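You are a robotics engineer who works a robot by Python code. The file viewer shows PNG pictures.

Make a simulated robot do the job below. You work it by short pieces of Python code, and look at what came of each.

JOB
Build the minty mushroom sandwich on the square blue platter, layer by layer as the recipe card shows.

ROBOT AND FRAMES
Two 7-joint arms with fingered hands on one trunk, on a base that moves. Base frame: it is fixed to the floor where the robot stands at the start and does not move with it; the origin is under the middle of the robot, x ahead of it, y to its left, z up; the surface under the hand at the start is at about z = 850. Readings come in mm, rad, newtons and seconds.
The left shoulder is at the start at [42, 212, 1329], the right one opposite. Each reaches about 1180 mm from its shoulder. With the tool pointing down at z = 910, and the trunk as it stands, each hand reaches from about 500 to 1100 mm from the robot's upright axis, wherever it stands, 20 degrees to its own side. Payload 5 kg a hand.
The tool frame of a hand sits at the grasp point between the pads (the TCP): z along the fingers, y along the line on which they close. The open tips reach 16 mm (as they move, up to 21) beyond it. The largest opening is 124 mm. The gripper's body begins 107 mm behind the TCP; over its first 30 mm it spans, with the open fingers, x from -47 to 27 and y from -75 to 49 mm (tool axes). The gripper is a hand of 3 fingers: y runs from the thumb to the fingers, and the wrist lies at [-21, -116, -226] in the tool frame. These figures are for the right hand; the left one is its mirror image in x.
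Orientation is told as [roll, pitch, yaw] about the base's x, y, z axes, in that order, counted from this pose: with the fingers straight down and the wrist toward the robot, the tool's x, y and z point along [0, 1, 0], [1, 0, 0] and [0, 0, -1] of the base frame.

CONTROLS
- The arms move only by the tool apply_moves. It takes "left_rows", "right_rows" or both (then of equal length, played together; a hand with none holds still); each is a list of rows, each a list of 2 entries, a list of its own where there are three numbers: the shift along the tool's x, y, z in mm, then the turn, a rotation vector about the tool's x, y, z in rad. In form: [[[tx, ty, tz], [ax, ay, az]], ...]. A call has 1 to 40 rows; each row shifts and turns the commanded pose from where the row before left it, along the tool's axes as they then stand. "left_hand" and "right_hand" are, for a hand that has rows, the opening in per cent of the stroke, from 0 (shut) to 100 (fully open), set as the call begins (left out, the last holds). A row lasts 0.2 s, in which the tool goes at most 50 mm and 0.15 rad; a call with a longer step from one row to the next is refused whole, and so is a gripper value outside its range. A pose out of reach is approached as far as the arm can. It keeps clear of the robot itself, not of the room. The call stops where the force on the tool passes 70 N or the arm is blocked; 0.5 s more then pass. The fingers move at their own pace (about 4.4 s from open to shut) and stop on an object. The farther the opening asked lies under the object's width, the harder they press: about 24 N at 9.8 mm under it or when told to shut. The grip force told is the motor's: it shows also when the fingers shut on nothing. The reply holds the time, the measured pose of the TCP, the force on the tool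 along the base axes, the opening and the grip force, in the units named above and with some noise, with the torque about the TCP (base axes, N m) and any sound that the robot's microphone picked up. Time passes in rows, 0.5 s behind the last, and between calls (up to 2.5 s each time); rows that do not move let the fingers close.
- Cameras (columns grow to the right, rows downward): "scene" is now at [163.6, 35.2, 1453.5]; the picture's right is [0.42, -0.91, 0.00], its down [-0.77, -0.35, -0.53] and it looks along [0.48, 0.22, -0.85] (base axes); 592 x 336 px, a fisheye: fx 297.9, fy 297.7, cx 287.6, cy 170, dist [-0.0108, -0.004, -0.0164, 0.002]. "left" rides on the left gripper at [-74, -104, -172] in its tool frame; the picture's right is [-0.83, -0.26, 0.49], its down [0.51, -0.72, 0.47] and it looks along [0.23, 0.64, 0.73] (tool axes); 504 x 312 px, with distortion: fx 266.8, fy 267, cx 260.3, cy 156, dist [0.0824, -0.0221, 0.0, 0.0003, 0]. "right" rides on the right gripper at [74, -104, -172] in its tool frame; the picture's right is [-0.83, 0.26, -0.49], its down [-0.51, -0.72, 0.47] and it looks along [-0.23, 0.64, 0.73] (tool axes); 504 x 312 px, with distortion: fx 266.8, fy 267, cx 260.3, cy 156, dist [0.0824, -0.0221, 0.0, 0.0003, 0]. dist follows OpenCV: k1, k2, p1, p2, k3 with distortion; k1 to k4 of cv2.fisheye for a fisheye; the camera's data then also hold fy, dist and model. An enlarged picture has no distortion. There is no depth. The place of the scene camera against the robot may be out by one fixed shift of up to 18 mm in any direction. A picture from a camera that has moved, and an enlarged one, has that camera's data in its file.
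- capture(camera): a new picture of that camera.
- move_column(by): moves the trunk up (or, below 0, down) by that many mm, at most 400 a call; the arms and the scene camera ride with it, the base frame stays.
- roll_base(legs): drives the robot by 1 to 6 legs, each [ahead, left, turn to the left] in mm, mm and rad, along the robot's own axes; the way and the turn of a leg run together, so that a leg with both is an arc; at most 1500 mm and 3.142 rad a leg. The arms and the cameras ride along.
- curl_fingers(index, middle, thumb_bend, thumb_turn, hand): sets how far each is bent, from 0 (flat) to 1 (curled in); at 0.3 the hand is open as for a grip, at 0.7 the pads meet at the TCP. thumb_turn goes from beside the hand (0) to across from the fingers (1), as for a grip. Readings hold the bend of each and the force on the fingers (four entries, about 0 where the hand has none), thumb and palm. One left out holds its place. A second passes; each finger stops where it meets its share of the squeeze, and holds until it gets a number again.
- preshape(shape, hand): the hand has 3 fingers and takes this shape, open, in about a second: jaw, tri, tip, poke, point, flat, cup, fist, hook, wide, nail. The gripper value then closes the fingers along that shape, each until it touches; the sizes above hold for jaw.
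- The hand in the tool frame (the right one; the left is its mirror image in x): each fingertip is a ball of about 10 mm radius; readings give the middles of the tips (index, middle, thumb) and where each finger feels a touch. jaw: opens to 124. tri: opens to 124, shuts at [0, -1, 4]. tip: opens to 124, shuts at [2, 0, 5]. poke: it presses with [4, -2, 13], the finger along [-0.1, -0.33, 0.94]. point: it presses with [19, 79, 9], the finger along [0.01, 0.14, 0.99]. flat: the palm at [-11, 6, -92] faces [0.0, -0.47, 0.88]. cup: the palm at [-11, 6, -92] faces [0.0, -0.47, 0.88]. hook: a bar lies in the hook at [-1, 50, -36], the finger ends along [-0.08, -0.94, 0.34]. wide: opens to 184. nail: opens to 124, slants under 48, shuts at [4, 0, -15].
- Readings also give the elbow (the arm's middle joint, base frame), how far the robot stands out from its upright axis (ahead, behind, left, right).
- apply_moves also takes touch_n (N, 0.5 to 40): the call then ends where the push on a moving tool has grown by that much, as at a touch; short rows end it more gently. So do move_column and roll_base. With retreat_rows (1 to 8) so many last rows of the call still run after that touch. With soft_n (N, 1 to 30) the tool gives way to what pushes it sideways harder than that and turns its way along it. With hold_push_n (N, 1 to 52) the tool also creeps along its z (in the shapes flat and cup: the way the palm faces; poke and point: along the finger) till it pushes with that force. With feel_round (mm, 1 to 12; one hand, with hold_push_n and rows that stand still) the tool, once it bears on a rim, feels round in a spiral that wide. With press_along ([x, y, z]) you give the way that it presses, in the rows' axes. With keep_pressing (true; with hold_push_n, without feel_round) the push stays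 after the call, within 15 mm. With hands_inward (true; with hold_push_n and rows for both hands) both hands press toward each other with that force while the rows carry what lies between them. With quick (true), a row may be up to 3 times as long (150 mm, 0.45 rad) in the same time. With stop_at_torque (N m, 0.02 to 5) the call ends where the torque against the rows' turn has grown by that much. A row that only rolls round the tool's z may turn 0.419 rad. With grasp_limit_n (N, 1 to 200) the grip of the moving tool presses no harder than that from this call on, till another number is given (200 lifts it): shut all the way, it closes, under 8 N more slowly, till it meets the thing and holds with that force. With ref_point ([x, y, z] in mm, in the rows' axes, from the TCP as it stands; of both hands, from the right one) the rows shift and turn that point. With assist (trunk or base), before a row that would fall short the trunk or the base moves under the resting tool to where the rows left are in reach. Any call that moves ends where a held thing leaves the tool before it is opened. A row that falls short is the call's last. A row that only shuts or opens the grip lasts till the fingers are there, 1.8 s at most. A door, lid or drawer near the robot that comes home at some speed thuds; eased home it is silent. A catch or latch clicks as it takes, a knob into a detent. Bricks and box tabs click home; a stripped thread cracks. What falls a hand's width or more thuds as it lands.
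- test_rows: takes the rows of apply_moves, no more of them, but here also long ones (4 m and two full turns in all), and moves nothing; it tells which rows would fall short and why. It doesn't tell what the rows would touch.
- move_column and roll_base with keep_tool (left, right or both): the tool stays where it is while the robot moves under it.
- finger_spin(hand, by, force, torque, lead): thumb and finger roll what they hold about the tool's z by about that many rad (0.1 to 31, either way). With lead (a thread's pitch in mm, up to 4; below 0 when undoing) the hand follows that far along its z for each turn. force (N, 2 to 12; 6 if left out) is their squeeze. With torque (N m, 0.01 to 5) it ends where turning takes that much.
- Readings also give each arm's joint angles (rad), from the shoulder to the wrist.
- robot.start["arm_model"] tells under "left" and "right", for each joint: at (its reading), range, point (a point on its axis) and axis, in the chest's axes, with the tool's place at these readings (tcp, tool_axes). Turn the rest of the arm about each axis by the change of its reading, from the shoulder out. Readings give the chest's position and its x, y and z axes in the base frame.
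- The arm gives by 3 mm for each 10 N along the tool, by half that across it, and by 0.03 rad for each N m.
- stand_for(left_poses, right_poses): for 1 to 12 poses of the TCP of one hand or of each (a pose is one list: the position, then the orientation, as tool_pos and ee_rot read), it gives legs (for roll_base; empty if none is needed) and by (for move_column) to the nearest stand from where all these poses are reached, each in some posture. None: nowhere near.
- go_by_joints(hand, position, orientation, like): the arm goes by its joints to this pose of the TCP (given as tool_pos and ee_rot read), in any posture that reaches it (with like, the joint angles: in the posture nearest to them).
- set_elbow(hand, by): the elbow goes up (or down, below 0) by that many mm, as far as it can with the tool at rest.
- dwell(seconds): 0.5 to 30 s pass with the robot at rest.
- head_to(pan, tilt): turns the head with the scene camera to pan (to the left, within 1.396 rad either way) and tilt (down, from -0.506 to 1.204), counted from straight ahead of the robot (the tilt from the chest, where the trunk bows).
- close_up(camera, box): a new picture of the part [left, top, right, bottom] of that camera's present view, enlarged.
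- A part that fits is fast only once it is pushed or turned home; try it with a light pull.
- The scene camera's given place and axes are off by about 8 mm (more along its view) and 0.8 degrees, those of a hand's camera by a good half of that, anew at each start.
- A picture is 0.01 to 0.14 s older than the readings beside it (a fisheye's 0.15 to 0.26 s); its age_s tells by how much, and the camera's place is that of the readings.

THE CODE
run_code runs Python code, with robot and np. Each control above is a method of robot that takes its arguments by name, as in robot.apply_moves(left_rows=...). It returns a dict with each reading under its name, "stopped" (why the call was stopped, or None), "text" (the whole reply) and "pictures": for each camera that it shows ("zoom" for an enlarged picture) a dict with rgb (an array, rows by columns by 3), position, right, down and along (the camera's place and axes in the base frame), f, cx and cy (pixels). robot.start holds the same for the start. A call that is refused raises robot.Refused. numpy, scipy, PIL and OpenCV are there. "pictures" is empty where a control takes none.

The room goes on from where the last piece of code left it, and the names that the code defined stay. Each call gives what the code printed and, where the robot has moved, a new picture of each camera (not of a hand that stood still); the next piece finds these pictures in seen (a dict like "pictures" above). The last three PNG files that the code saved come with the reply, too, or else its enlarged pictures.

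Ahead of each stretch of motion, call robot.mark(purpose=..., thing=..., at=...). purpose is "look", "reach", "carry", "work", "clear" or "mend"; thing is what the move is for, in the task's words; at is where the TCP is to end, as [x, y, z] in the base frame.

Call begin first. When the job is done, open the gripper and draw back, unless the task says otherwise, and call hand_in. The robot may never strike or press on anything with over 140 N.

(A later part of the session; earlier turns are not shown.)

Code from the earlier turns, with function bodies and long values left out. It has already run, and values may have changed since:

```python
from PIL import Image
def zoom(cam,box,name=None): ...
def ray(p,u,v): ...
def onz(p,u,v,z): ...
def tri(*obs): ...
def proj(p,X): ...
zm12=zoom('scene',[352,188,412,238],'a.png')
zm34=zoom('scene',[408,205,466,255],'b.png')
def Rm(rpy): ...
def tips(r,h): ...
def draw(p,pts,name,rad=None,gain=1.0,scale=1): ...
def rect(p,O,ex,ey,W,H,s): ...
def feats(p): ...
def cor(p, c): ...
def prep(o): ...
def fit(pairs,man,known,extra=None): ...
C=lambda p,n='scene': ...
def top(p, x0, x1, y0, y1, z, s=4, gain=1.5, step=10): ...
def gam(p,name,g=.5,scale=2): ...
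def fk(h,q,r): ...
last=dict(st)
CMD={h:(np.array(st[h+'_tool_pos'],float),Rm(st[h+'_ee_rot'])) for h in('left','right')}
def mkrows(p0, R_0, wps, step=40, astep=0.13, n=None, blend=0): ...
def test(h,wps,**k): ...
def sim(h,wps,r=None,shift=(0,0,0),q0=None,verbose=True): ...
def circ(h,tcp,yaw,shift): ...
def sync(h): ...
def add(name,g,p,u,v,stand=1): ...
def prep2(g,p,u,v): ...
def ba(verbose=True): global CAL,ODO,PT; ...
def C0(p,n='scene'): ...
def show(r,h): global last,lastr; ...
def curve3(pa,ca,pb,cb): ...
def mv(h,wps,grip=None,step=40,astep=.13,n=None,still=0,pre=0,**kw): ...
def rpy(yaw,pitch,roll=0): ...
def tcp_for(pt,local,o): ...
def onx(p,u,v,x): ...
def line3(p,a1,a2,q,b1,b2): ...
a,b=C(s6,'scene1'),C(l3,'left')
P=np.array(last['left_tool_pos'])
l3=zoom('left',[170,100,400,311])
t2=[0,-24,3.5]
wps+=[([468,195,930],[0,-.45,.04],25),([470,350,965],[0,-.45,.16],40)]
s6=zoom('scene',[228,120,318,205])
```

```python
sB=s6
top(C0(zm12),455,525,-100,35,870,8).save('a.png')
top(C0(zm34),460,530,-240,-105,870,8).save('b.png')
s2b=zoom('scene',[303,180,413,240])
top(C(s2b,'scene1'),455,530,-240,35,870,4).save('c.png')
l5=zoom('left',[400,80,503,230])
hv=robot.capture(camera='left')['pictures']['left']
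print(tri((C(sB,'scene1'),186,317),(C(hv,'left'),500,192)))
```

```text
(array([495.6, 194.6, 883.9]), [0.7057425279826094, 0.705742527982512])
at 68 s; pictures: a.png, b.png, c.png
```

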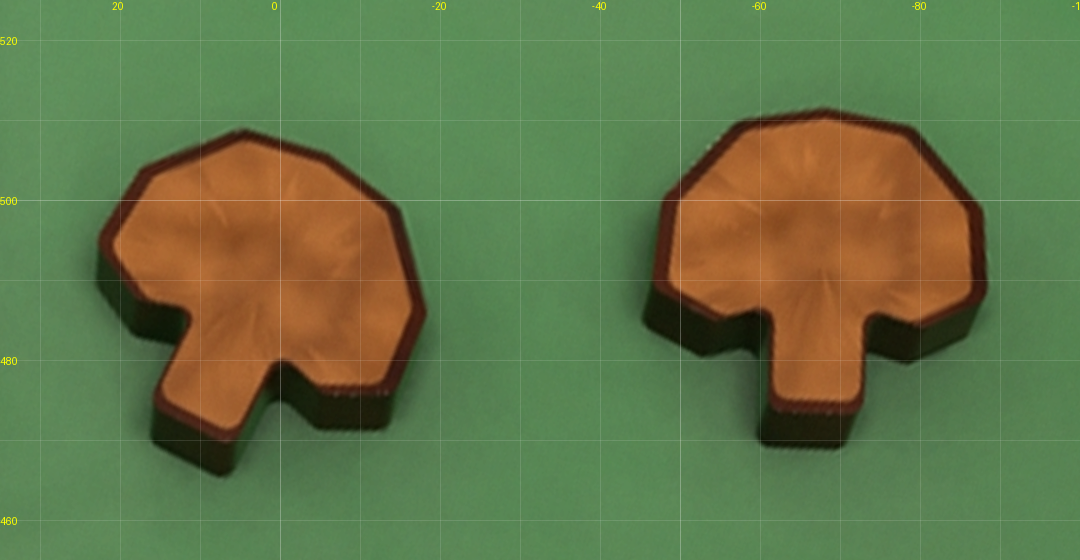

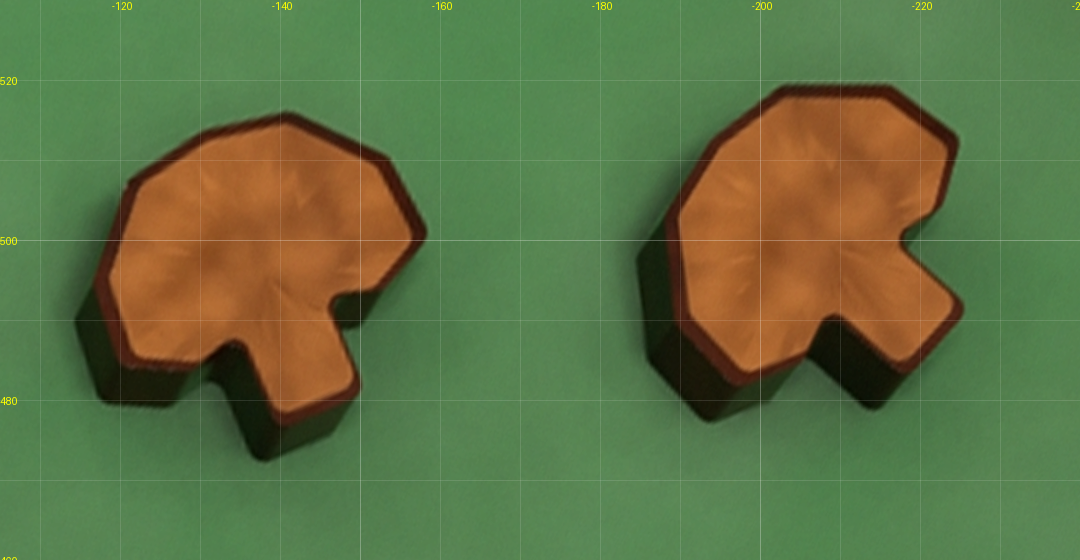

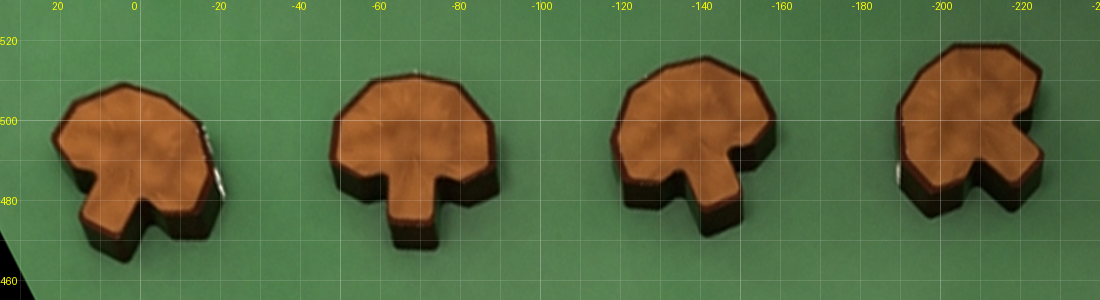

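```python
M=[([489.2,2.4],-.47),([492.5,-67.9],-.03),([496.4,-138.2],.39),([499.7,-208.2],.83)]
robot.mark(purpose='reach',thing='mushroom slice 1',at=[489,2,870])
r=robot.preshape(shape='nail',hand='right');show(r,'right');sync('right')
r=mv('right',[([500,-60,985],[0,0,-.36],45),([489,2,915],[0,0,-.47],30)],grip=40)
print(tips(last,'right'))
hv=robot.capture(camera='right')['pictures']['right']
r3=zoom('right',[140,130,350,311]);draw(C(r3,'right'),tips(last,'right'),'a.png',10,1.5,2)
s6=zoom('scene',[290,150,350,210]);draw(C(s6,'scene1'),tips(last,'right'),'b.png',10,1.5,1)
top(C(r3,'right'),455,525,-35,40,870,8).save('c.png')
```

```text
t: 68.4 | tool_pos: [549.2, -283.8, 1184.6] | ee_rot: [0.003, 0.0, -0.002] | force: [0.4, 0.1, 0.2] | ft_torque: [0.0, 0.01, -0.02] | gripper_width: 116.1 | grasp_force: 0.0 | shape: nail | bend: [0.31, 0.92, 0.3, 0.97] | finger forces: [0.1, 0.1, 0.0, 0.0, 0.0, 0.1] | fingertips: [[0.7, 71.1, 3.0], [-13.4, -3.4, -55.6], [0.0, -71.5, 2.2]] | joint angles: [1.58, 0.625, -1.038, 2.012, -2.272, 1.756, -2.028] | elbow: [294.6, -685.8, 1233.6] | stands out: [773.0, 260.0, 751.0, 557.0] | chest position: [-118.7, -219.0, 1335.9] | stops so far: 1
t: 71.6 | tool_pos: [489.6, 2.0, 915.2] | ee_rot: [-0.004, -0.002, -0.471] | force: [-0.1, 0.3, 0.3] | ft_torque: [0.02, 0.02, 0.0] | gripper_width: 49.7 | grasp_force: 0.1 | shape: nail | bend: [0.63, 0.93, 0.43, 1.0] | finger forces: [0.0, 0.0, 0.1, 0.1, 0.0, 0.0] | fingertips: [[3.0, 34.0, -12.6], [-12.6, -4.1, -57.5], [2.4, -36.1, -15.6]] | joint angles: [1.635, 0.01, -1.726, 1.602, -2.372, 1.759, -1.059] | elbow: [363.4, -401.6, 1211.8] | stands out: [709.0, 260.0, 750.0, 280.0] | chest position: [-118.3, -219.7, 1335.9] | stops so far: 1
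[[521.3 -10.7 927.9]
 [480.2  -7.1 972.7]
 [458.5  20.6 930.7]]
at 72 s; pictures: scene, right, a.png, b.png, c.png
```

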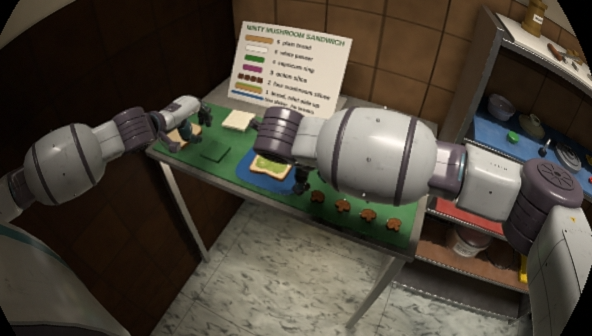

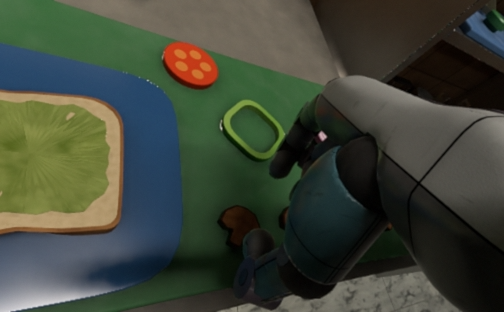

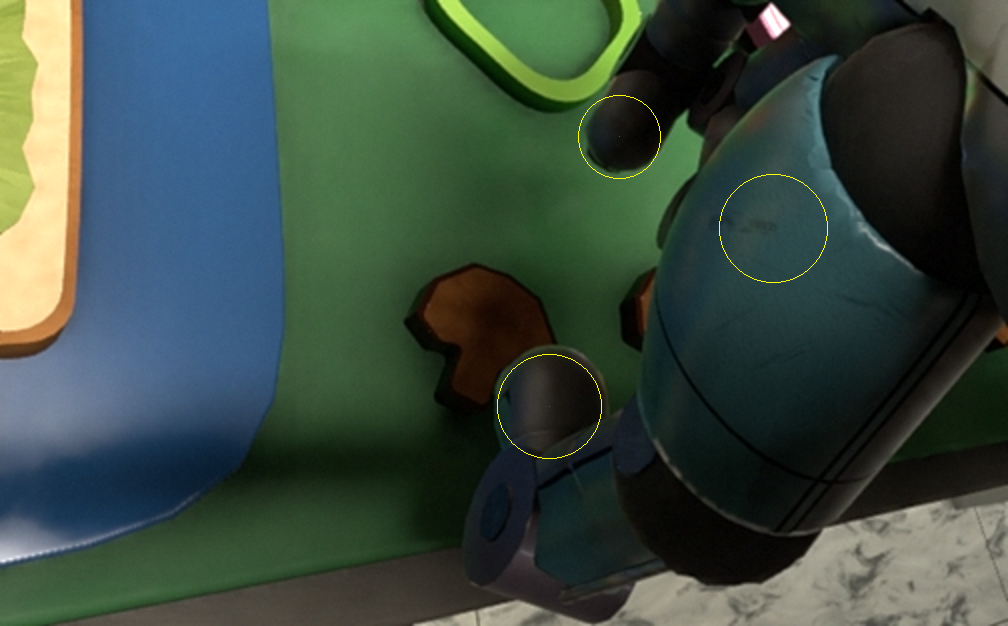

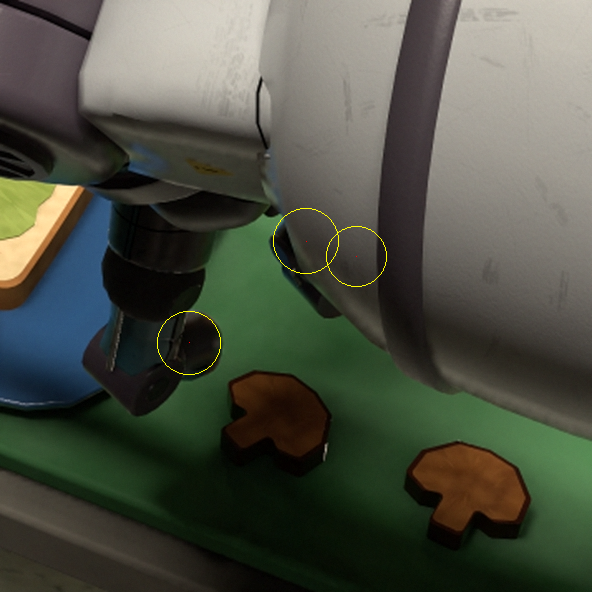

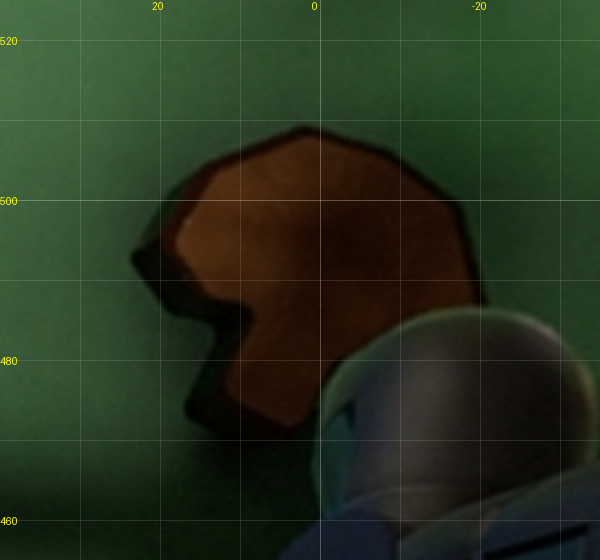

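```python
nm=[2.7,-1,0]
o=[0,0,-.47]
r=mv('right',[(tcp_for([489.4,.3,863],nm,o),o)],step=18)
r=mv('right',[],still=3,hold_push_n=3)
r=mv('right',[],grip=25,still=3,hold_push_n=3,grasp_limit_n=5)
print(tips(last,'right'))
r3=zoom('right',[160,140,330,300]);gam(r3,'a.png',.5,2)
s6=zoom('scene',[290,165,345,220]);gam(s6,'b.png',.6,1)
```

```text
t: 72.7 | tool_pos: [489.2, -1.9, 863.2] | ee_rot: [-0.003, -0.005, -0.469] | force: [0.0, 0.0, -0.1] | ft_torque: [0.02, 0.05, 0.0] | gripper_width: 49.7 | grasp_force: 0.0 | shape: nail | bend: [0.63, 0.93, 0.43, 1.0] | finger forces: [0.0, 0.1, 0.0, 0.0, 0.0, 0.0] | fingertips: [[3.0, 34.0, -12.6], [-12.6, -4.1, -57.5], [2.4, -36.1, -15.6]] | joint angles: [1.581, 0.01, -1.77, 1.562, -2.426, 1.707, -1.047] | elbow: [357.8, -400.0, 1184.4] | stands out: [709.0, 260.0, 751.0, 282.0] | chest position: [-118.0, -218.2, 1336.0] | stops so far: 1
t: 73.6 | tool_pos: [489.1, -3.1, 860.0] | ee_rot: [-0.003, -0.005, -0.469] | force: [-0.3, -0.3, 0.2] | mean force: [-0.07, -0.09, 0.25] | ft_torque: [0.02, -0.02, 0.01] | gripper_width: 49.7 | grasp_force: 0.1 | shape: nail | bend: [0.63, 0.93, 0.43, 1.0] | finger forces: [0.0, 0.0, 0.0, 0.0, 0.0, 0.1] | fingertips: [[3.0, 34.0, -12.6], [-12.6, -4.1, -57.5], [2.4, -36.1, -15.6]] | joint angles: [1.578, 0.009, -1.773, 1.555, -2.428, 1.7, -1.047] | elbow: [356.6, -400.7, 1185.2] | stands out: [710.0, 260.0, 751.0, 282.0] | chest position: [-118.2, -218.3, 1336.1] | stops so far: 1
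t: 76.1 | tool_pos: [489.0, -3.1, 858.1] | ee_rot: [-0.003, -0.005, -0.469] | force: [1.4, -0.1, 3.4] | mean force: [0.39, -0.16, 2.7] | ft_torque: [0.0, 0.01, 0.0] | gripper_width: 29.7 | grasp_force: 0.4 | shape: nail | bend: [0.72, 0.94, 0.5, 1.0] | finger forces: [0.0, 0.0, 0.0, 0.0, 0.0, 0.0] | fingertips: [[4.5, 22.9, -14.8], [-12.6, -4.3, -59.9], [2.8, -26.8, -17.5]] | joint angles: [1.576, 0.009, -1.775, 1.555, -2.429, 1.7, -1.045] | elbow: [354.7, -400.7, 1184.7] | stands out: [703.0, 260.0, 751.0, 282.0] | chest position: [-118.3, -218.4, 1336.1] | stops so far: 1
[[511.4  -9.4 873. ]
 [479.3 -12.1 918. ]
 [466.3  11.6 875.5]]
at 76 s; pictures: scene, right, a.png, b.png
```

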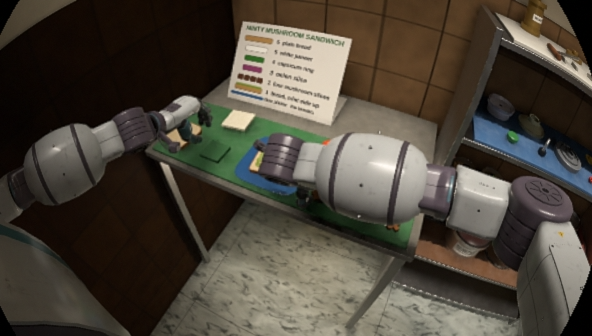

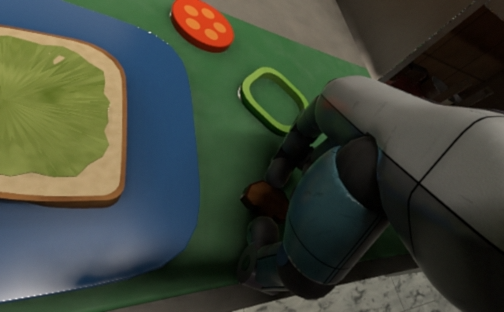

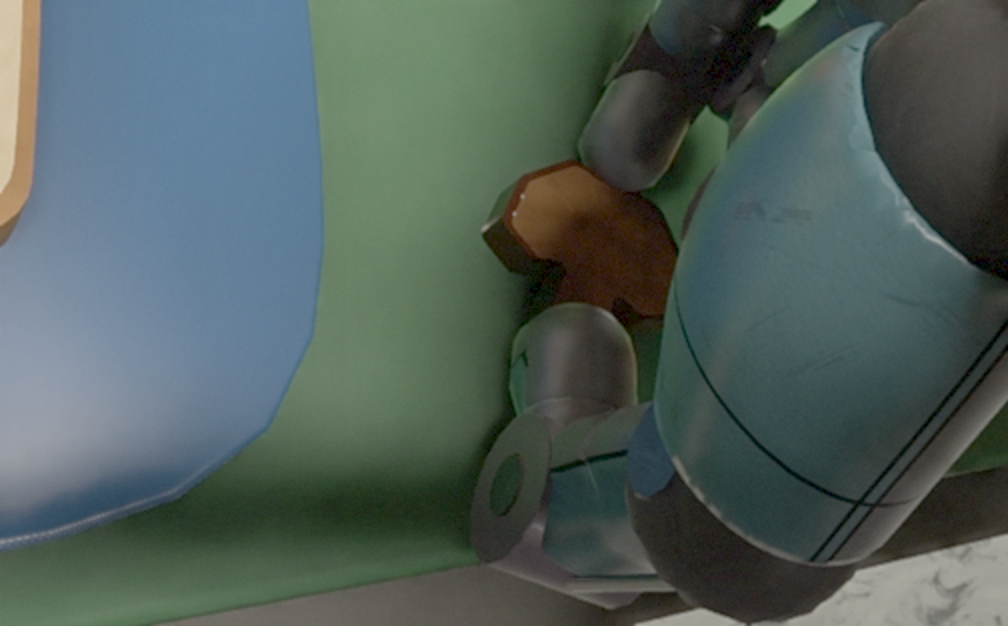

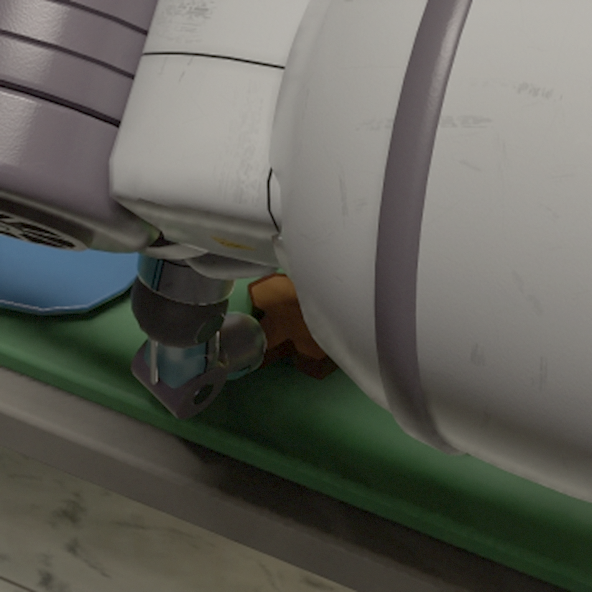

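```python
r4=zoom('right',[225,165,305,245]);gam(r4,'a.png',.45,2)
top(C(r4,'right'),455,525,-35,40,870,8,gain=3).save('c.png')
s7=zoom('scene',[296,180,330,212]);gam(s7,'b.png',.5,1)
print(lastr['text'])
```

```text
t: 76.1
left_tool_pos: [472.3, 352.1, 964.2]
left_ee_rot: [0.0, -0.45, 0.159]
left_force: [0.0, 0.6, 0.3]
left_mean force: [0.05, 0.19, 0.06]
left_ft_torque: [0.04, 0.01, -0.02]
left_gripper_width: 29.0
left_grasp_force: 0.1
left_shape: wide
left_bend: [0.61, 0.6, 0.61, 1.0]
left_finger forces: [0.1, 0.0, 0.0, 0.0, 0.0, 0.0]
left_fingertips: [[-9.1, 24.2, 4.8], [15.6, 24.9, 5.0], [0.1, -25.7, 3.6]]
left_joint angles: [-0.291, 1.213, 0.339, 2.028, 0.34, -0.581, 0.981]
left_elbow: [-155.2, 444.8, 1178.5]
right_tool_pos: [489.0, -3.1, 858.1]
right_ee_rot: [-0.003, -0.005, -0.469]
right_force: [1.4, -0.1, 3.4]
right_mean force: [0.39, -0.16, 2.7]
right_ft_torque: [0.0, 0.01, 0.0]
right_gripper_width: 29.7
right_grasp_force: 0.4
right_shape: nail
right_bend: [0.72, 0.94, 0.5, 1.0]
right_finger forces: [0.0, 0.0, 0.0, 0.0, 0.0, 0.0]
right_fingertips: [[4.5, 22.9, -14.8], [-12.6, -4.3, -59.9], [2.8, -26.8, -17.5]]
right_joint angles: [1.576, 0.009, -1.775, 1.555, -2.429, 1.7, -1.045]
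right_elbow: [354.7, -400.7, 1184.7]
right joints allow a turn about the tool's z of: [4.887, -1.745]
trunk travel left (down, up): [-514.0, 49.0]
robot x, y, heading: [-135.5, -218.6, -0.003]
stands out: [703.0, 260.0, 751.0, 282.0]
chest position: [-118.3, -218.4, 1336.1]
chest axes: [[0.9551, -0.0008, -0.2961], [0.0009, 1.0, 0.0001], [0.2961, -0.0004, 0.9551]]
head pan, tilt: [0.499, 0.819]
stops so far: 1
at 76 s; pictures: a.png, c.png, b.png
```

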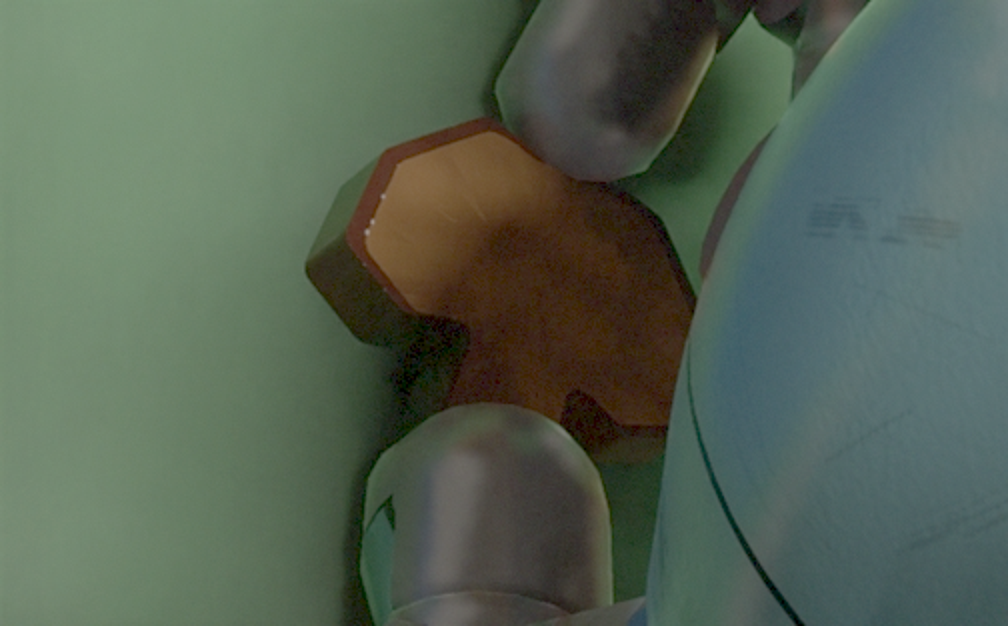

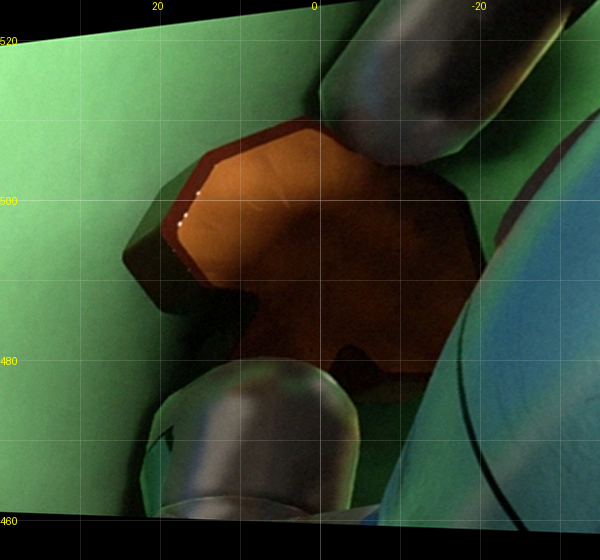

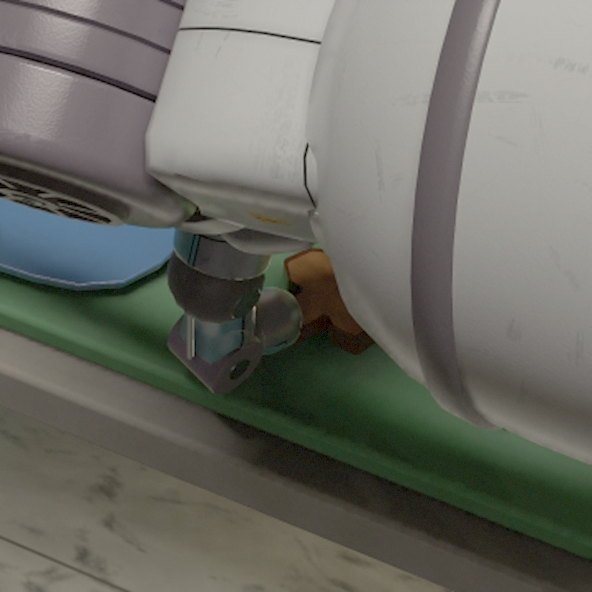

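```python
r=mv('right',[],grip=12,still=3,hold_push_n=3,grasp_limit_n=5)
print(tips(last,'right'))
r4=zoom('right',[225,165,305,245]);gam(r4,'a.png',.45,2)
s7=zoom('scene',[296,180,330,212]);gam(s7,'b.png',.5,1)
```

```text
t: 77.2 | tool_pos: [488.7, -2.9, 858.5] | ee_rot: [-0.003, -0.005, -0.469] | force: [-0.7, 0.1, 3.4] | mean force: [0.28, 0.05, 3.29] | ft_torque: [0.03, 0.0, 0.04] | gripper_width: 25.7 | grasp_force: 4.9 | shape: nail | bend: [0.72, 0.99, 0.5, 1.0] | finger forces: [0.0, 0.1, 0.0, 0.0, 0.1, 0.0] | fingertips: [[4.6, 22.2, -14.5], [-13.1, -3.4, -67.6], [3.0, -24.3, -17.2]] | joint angles: [1.578, 0.009, -1.775, 1.555, -2.429, 1.7, -1.044] | elbow: [354.7, -400.7, 1184.7] | stands out: [702.0, 260.0, 751.0, 282.0] | chest position: [-118.4, -218.4, 1336.1] | stops so far: 1
[[510.5  -8.8 873.1]
 [479.5 -12.7 926.1]
 [468.3  10.8 875.6]]
at 77 s; pictures: scene, right, a.png, b.png
```

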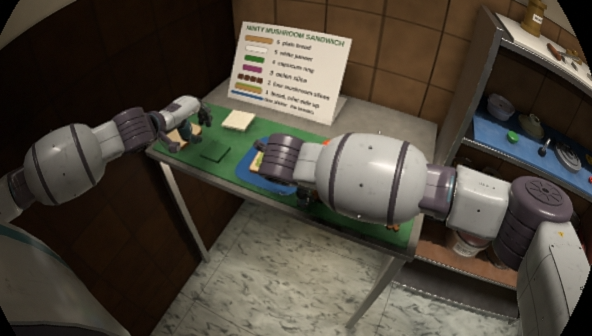

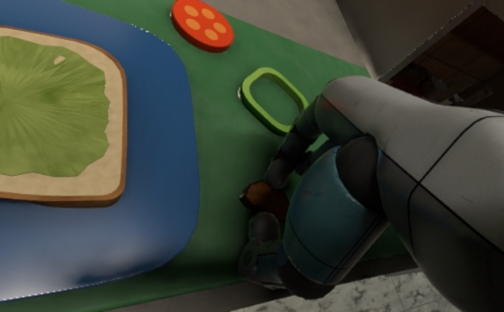

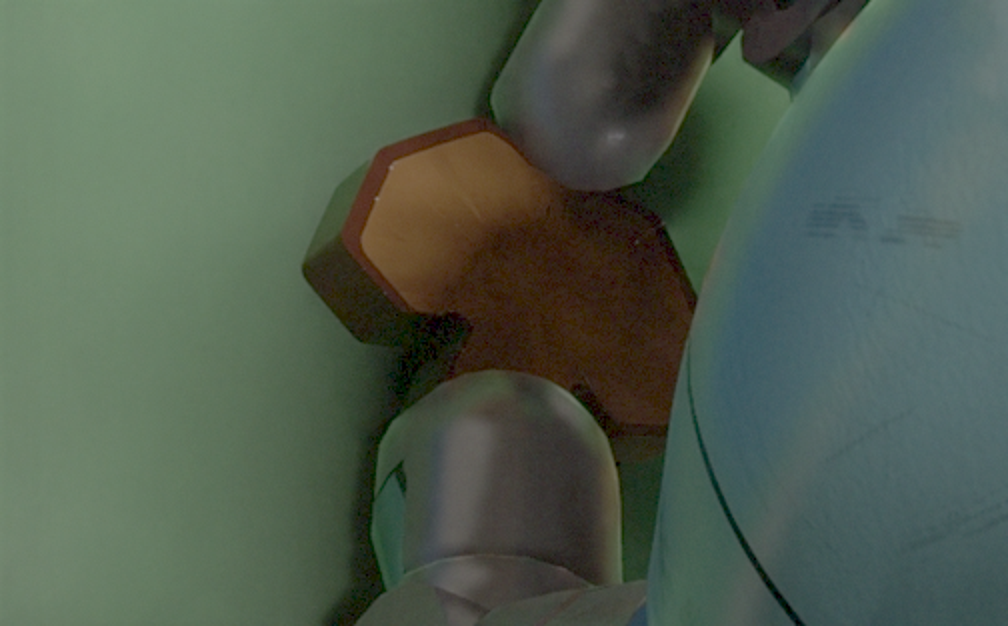

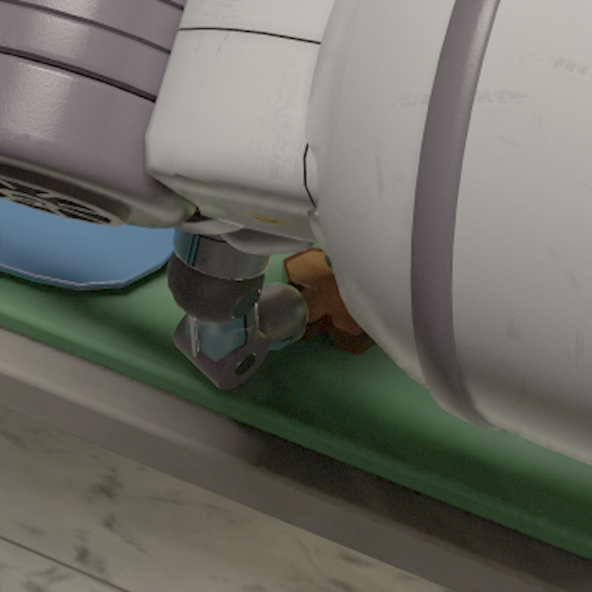

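```python
robot.mark(purpose='carry',thing='mushroom slice 1',at=[558,183,880])
p,R=CMD['right'];o=last['right_ee_rot']
r=mv('right',[(p+[0,0,24],o)],step=8.1)
print(tips(last,'right'))
r4=zoom('right',[215,160,315,260]);gam(r4,'a.png',.45,2)
hv=robot.capture(camera='right')['pictures']['right']
Image.fromarray(np.hstack([np.array(top(p,470,610,90,230,881,4)) for p in(C(sB,'scene1'),C(hv,'right'))])).save('c.png')
```

```text
t: 78.3 | tool_pos: [489.2, -2.4, 881.4] | ee_rot: [-0.003, -0.005, -0.469] | force: [0.0, -0.2, -0.4] | ft_torque: [-0.01, 0.0, 0.02] | gripper_width: 20.6 | grasp_force: 5.1 | shape: nail | bend: [0.73, 1.0, 0.5, 1.0] | finger forces: [0.1, 0.0, 0.1, 0.0, 0.0, 0.0] | fingertips: [[5.1, 16.8, -16.0], [-13.3, -3.0, -68.8], [2.6, -22.0, -17.1]] | joint angles: [1.602, 0.014, -1.758, 1.581, -2.405, 1.724, -1.047] | elbow: [361.8, -401.7, 1197.6] | stands out: [699.0, 260.0, 751.0, 281.0] | chest position: [-118.1, -218.3, 1336.1] | stops so far: 1
[[506.4  -5.4 897.5]
 [480.3 -12.6 950.2]
 [470.7   9.9 898.4]]
at 79 s; pictures: scene, right, a.png, c.png
```

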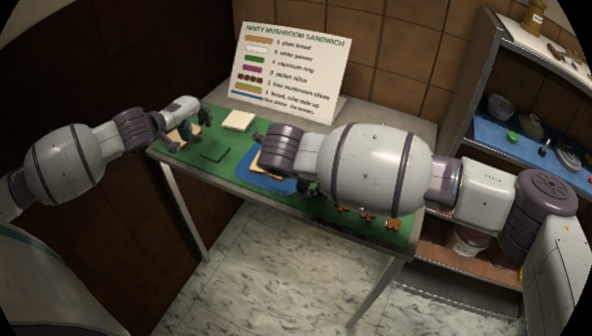

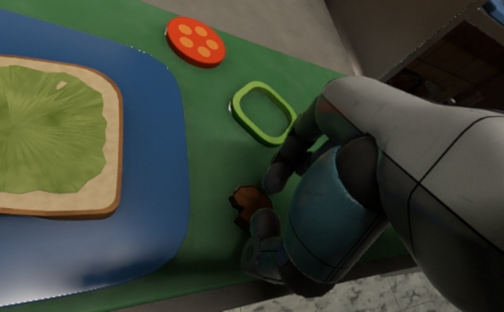

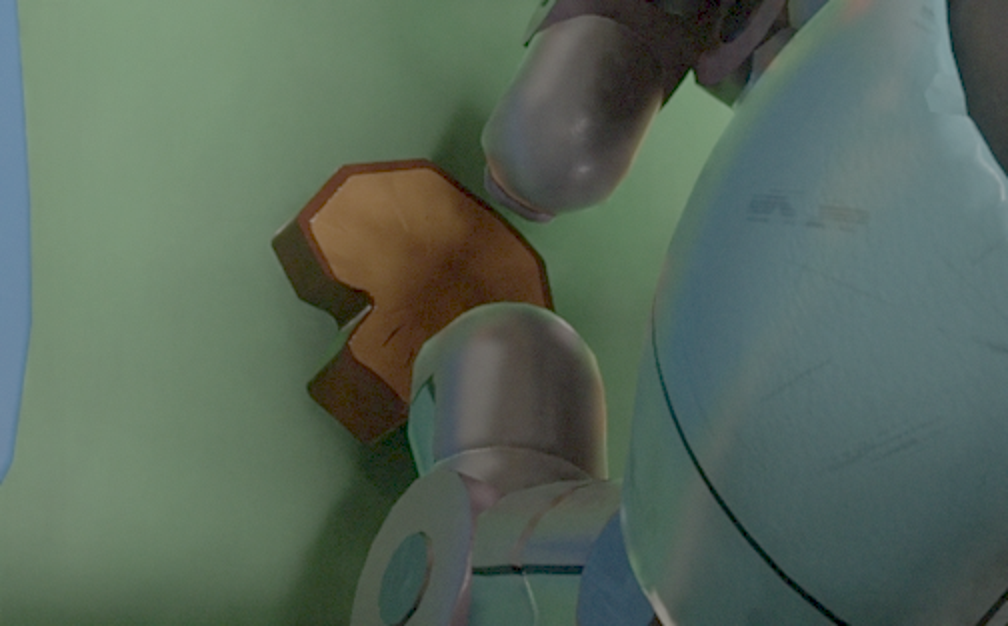

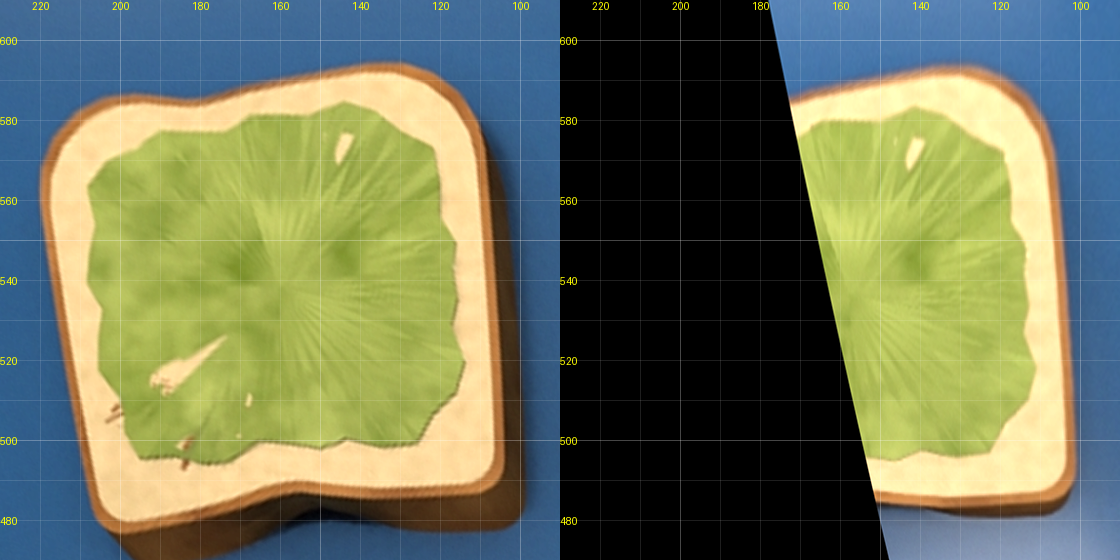

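```python
def toolpt(box,u,v,x,h='left'):
    p=C(zoom(h,box),h);o,d=ray(p,u/2,v/2);R=Rm(last[h+'_ee_rot']);o=R.T@(o-last[h+'_tool_pos']);d=R.T@d
    return o+d*(x-o[0])/d[0]
for box,uv,tip in(([190,110,380,311],(483,587),(-60,3.3)),([190,110,380,311],(470,520),(-42.5,3.3)),([170,100,390,311],(482,527),(-42.3,3.3)),([170,100,390,311],(477,508),(-37,4.7)),([170,100,390,311],(458,432),(-20.3,3.1))):
    X=toolpt(box,*uv,-13);print(tip,X,np.degrees(np.arctan2(tip[0]-X[1],tip[1]-X[2])),np.hypot(tip[0]-X[1],tip[1]-X[2]))
X=toolpt([160,140,330,300],505,485,15,'right');print('nail',X)
top(C(r4,'right'),455,525,-35,40,870,8,gain=3).save('c.png')
s7=zoom('scene',[290,170,335,212]);gam(s7,'b.png',.5,1)
s8=zoom('scene',[172,100,218,146]);gam(s8,'a.png',.5,1)
```

```text
(-60, 3.3) [-13.  -67.  -29.6] 11.998769259298562 33.68546032708418
(-42.5, 3.3) [-13.  -55.6 -27.2] 23.207374562869965 33.165800328387
(-42.3, 3.3) [-13.  -56.3 -29.6] 23.098874404657348 35.734237609471414
(-37, 4.7) [-13.  -52.8 -29.4] 24.833216211879762 37.5935484234394
(-20.3, 3.1) [-13.  -37.3 -28.3] 28.489415005328688 35.7003887901319
nail [ 15.  -56.  -32.4]
at 79 s; pictures: c.png, b.png, a.png
```

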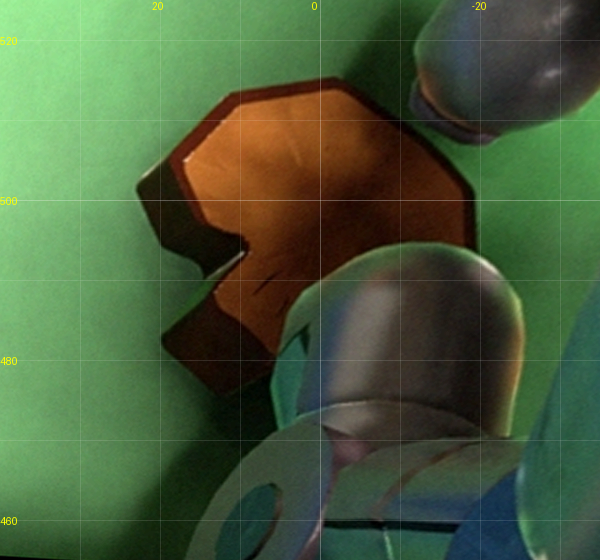

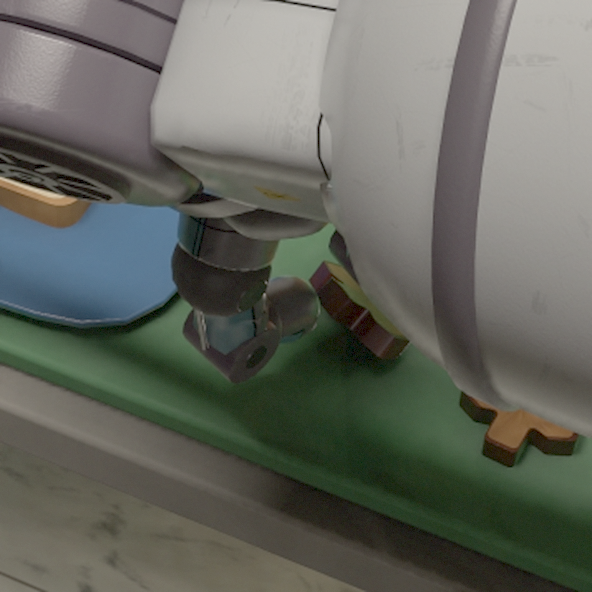

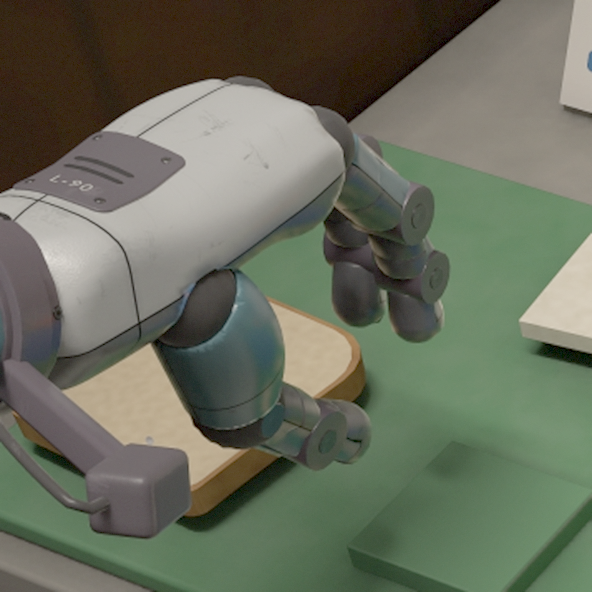

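```python
r=robot.dwell(seconds=0.5);show(r,'right')
r4=zoom('right',[200,150,320,270]);gam(r4,'a.png',.45,2)
s7=zoom('scene',[290,170,335,212]);gam(s7,'b.png',.5,1)
Image.fromarray(np.hstack([np.array(top(p,455,530,-35,40,870,8,gain=2.5)) for p in(C(s7,'scene1'),C(r4,'right'))])).save('c.png')
```

```text
t: 79.0 | tool_pos: [489.3, -2.3, 881.4] | ee_rot: [-0.003, -0.005, -0.469] | force: [-0.1, -0.4, 0.7] | mean force: [0.32, 0.32, 0.22] | ft_torque: [-0.03, 0.02, -0.01] | gripper_width: 14.6 | grasp_force: 0.0 | shape: nail | bend: [0.73, 0.93, 0.5, 1.0] | finger forces: [0.0, 0.0, 0.0, 0.1, 0.0, 0.0] | fingertips: [[4.4, 17.3, -14.3], [-13.3, -5.3, -58.4], [2.7, -18.2, -15.7]] | joint angles: [1.602, 0.014, -1.758, 1.581, -2.405, 1.724, -1.049] | elbow: [361.8, -401.7, 1197.6] | stands out: [699.0, 260.0, 751.0, 281.0] | chest position: [-118.1, -218.3, 1336.1] | stops so far: 1
at 79 s; pictures: scene, right, a.png, b.png, c.png
```

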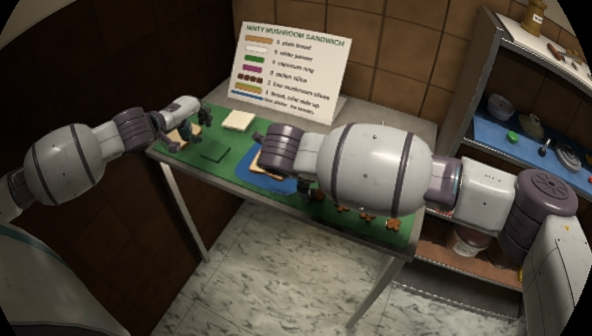

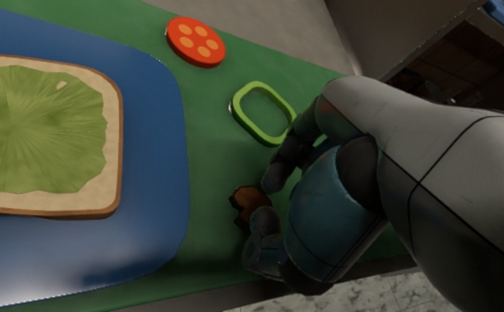

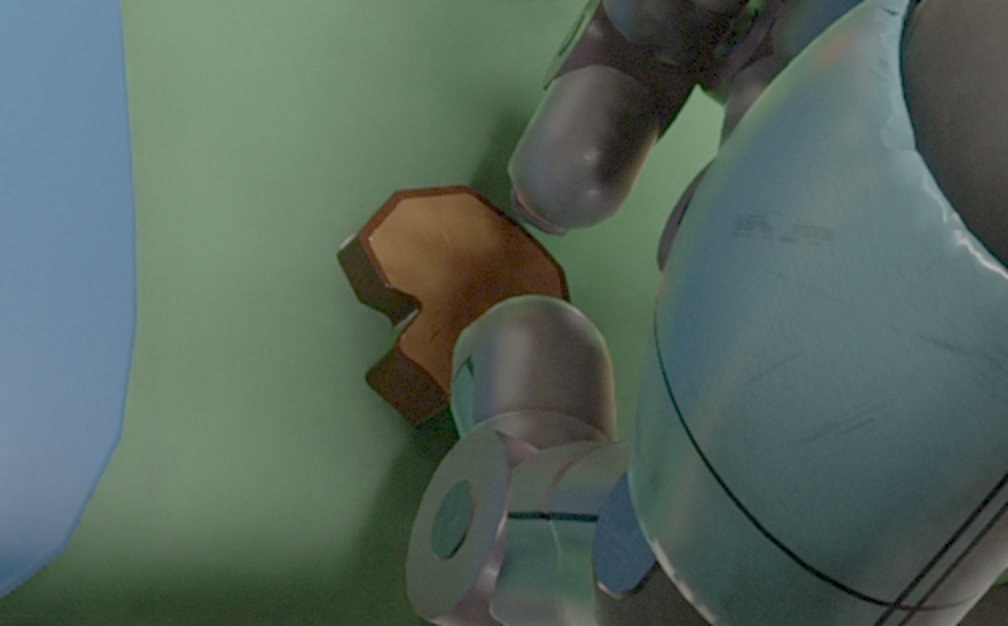

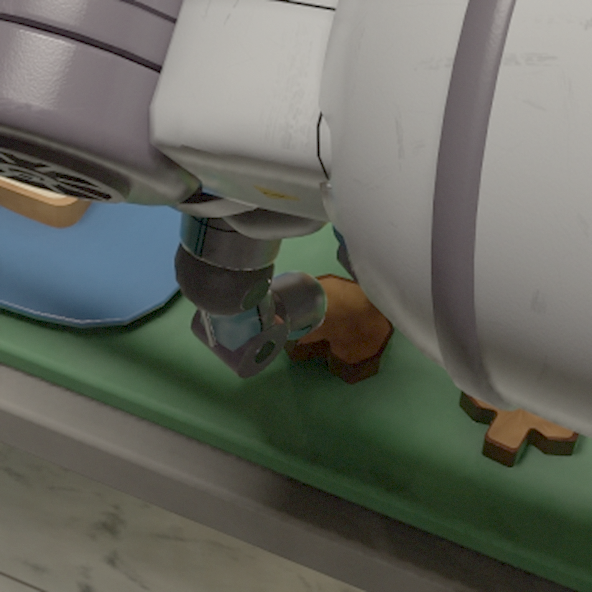

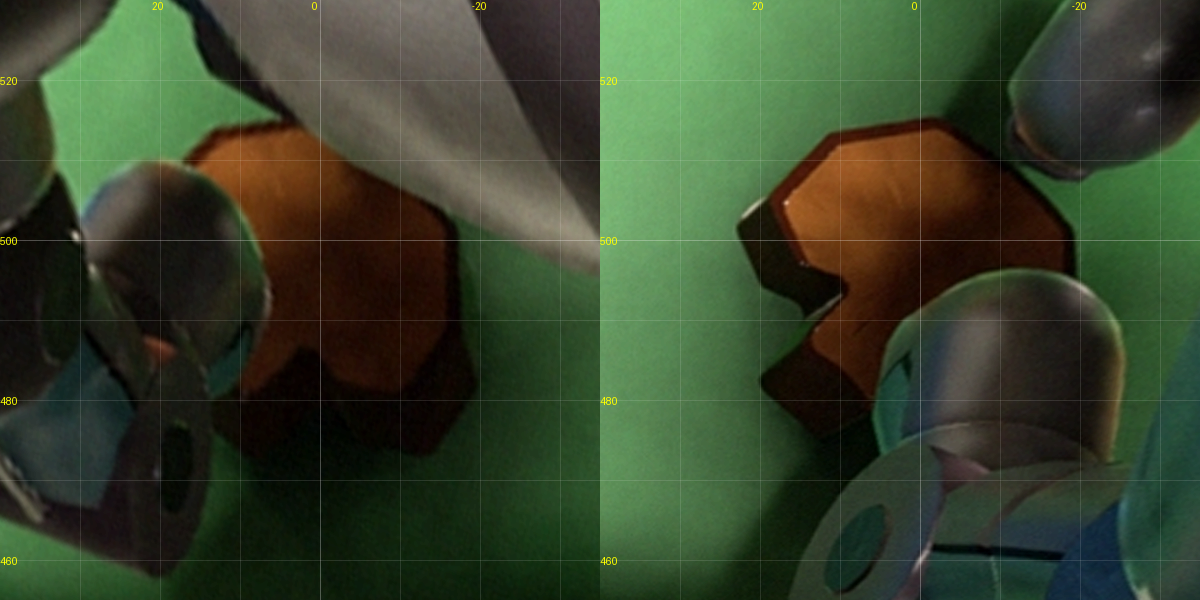

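```python
robot.mark(purpose='mend',thing='mushroom slice 1: grip anew across the cap',at=[497,0,858])
o=[0,0,.92]
test('right',[([495,0,870],o),([493,-68,858],[0,0,1.54]),([512,134,880],[0,0,1.54]),([496,-138,858],[0,0,1.96]),([510,180,880],[0,0,.9]),([500,-208,858],[0,0,-.74]),([563,137,880],[0,0,.9])])
r=mv('right',[(tcp_for([497,-.5,876],nm,o),o)],grip=41,astep=.145)
r4=zoom('right',[200,150,320,270]);draw(C(r4,'right'),tips(last,'right'),'a.png',10,2.5,2)
top(C(r4,'right'),455,530,-35,40,870,8,gain=2.5).save('c.png');print(tips(last,'right'))
```

```text
right hand would fall short: row 4, 5 (row 4: joint 3, 5 at its end (1 is at the shoulder); short by 116.0 mm and 0.192 rad; another posture of the arm reaches the last pose; with assist the robot looks for a place from which the rows are in reach)
right fingertips at the last pose, as now bent (base frame): [[570.0, 153.0, 893.0], [571.0, 125.0, 937.0], [549.0, 124.0, 895.0]]
t: 81.5 | tool_pos: [500.5, -0.3, 875.1] | ee_rot: [0.003, 0.004, 0.923] | force: [0.3, 1.3, -0.2] | ft_torque: [0.02, -0.01, -0.02] | gripper_width: 50.3 | grasp_force: 0.1 | shape: nail | bend: [0.62, 0.93, 0.43, 1.0] | finger forces: [0.0, 0.0, 0.0, 0.0, 0.0, 0.1] | fingertips: [[2.9, 34.7, -12.6], [-12.4, -4.4, -57.4], [3.3, -35.9, -13.8]] | joint angles: [1.803, 0.22, -1.979, 1.655, -2.217, 0.656, -2.246] | elbow: [372.0, -504.8, 1282.0] | stands out: [696.0, 260.0, 751.0, 365.0] | chest position: [-118.1, -218.0, 1336.0] | stops so far: 1
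[[519.2  29.1 887.6]
 [508.  -11.2 932.5]
 [476.3 -26.9 889.1]]
at 81 s; pictures: scene, right, a.png, c.png
```

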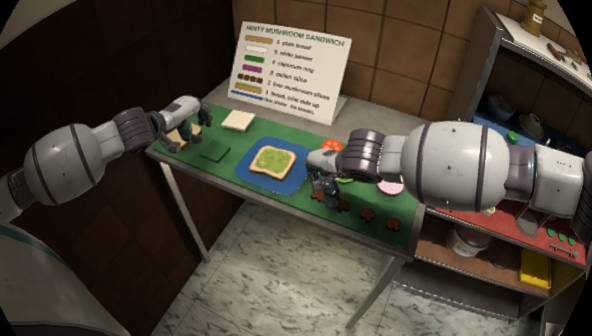

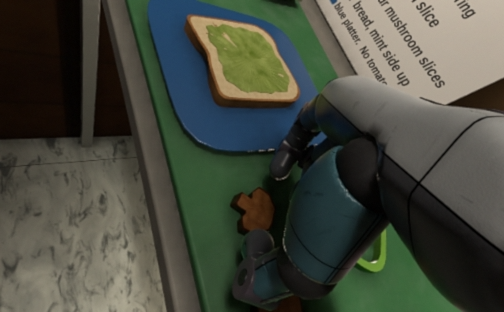

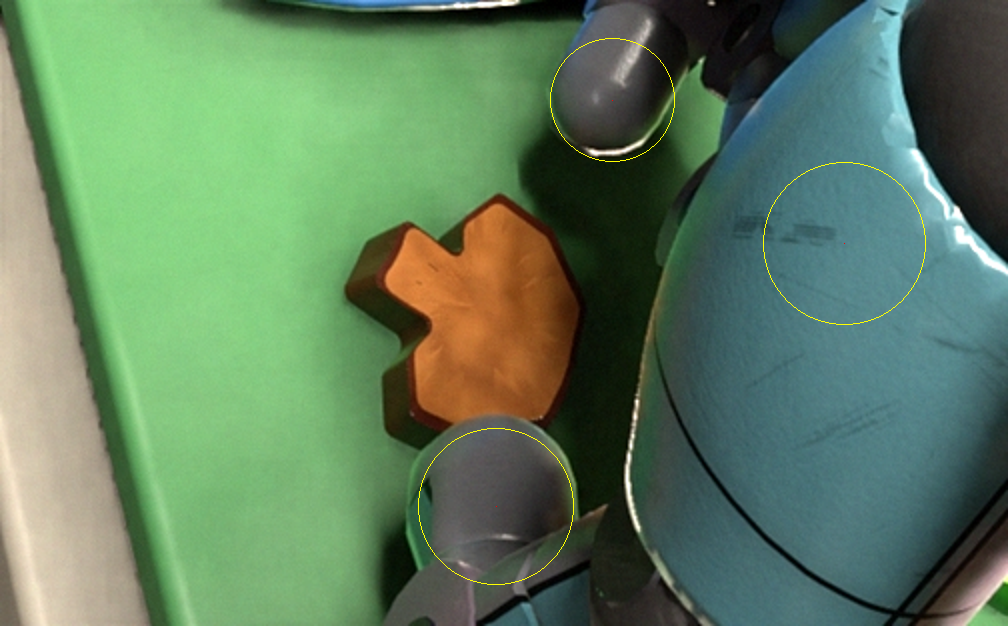

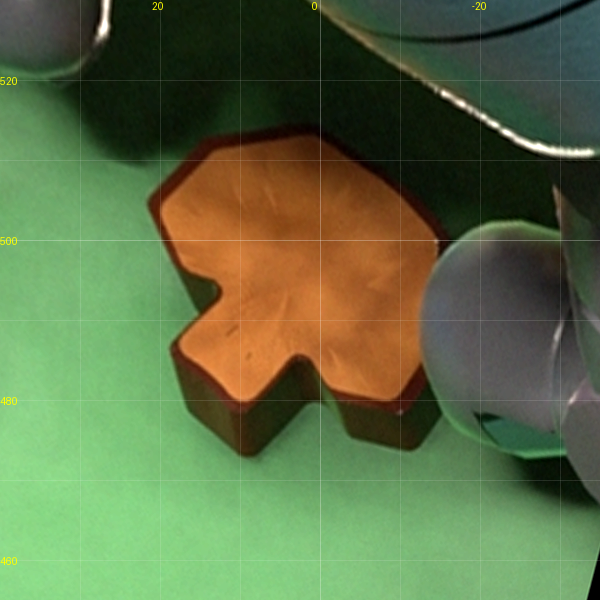

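```python
nm=[3.3,-1,0]
o=[0,0,.89]
r=mv('right',[(tcp_for([495.5,1.3,861.5],nm,o),o)],step=8)
r=mv('right',[],grip=28,still=3,hold_push_n=3,grasp_limit_n=3)
print(tips(last,'right'))
r4=zoom('right',[215,160,315,260]);gam(r4,'a.png',.5,2)
s7=zoom('scene',[295,172,340,214]);gam(s7,'b.png',.5,1)
```

```text
t: 82.3 | tool_pos: [499.8, 1.5, 859.9] | ee_rot: [0.003, 0.004, 0.887] | force: [0.4, 0.1, 0.5] | ft_torque: [-0.01, -0.04, 0.01] | gripper_width: 50.3 | grasp_force: 0.2 | shape: nail | bend: [0.62, 0.93, 0.43, 1.0] | finger forces: [0.5, 0.1, 0.0, 0.0, 0.0, 0.1] | fingertips: [[2.9, 34.7, -12.6], [-12.4, -4.4, -57.4], [3.3, -35.9, -13.8]] | touch: [[7.4, 31.0, -1.3], -, -] | joint angles: [1.772, 0.215, -1.974, 1.646, -2.265, 0.677, -2.199] | elbow: [374.4, -501.5, 1269.4] | stands out: [697.0, 260.0, 751.0, 363.0] | chest position: [-118.2, -218.4, 1336.1] | stops so far: 1
t: 84.0 | tool_pos: [498.8, -0.3, 859.8] | ee_rot: [0.004, 0.002, 0.892] | force: [-0.2, 0.3, 4.0] | mean force: [0.02, 0.18, 1.94] | ft_torque: [-0.02, 0.0, 0.02] | gripper_width: 32.6 | grasp_force: 0.9 | shape: nail | bend: [0.71, 0.96, 0.5, 1.0] | finger forces: [0.0, 0.0, 0.1, 0.1, 0.0, 0.0] | fingertips: [[4.1, 25.1, -15.1], [-13.6, -4.3, -62.4], [3.0, -27.5, -16.1]] | joint angles: [1.77, 0.215, -1.974, 1.644, -2.267, 0.675, -2.199] | elbow: [373.6, -502.1, 1267.8] | stands out: [695.0, 260.0, 751.0, 363.0] | chest position: [-118.5, -218.4, 1336.1] | stops so far: 1
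[[511.4  21.8 874.9]
 [507.  -12.2 922.2]
 [479.3 -19.8 876. ]]
at 84 s; pictures: scene, right, a.png, b.png
```

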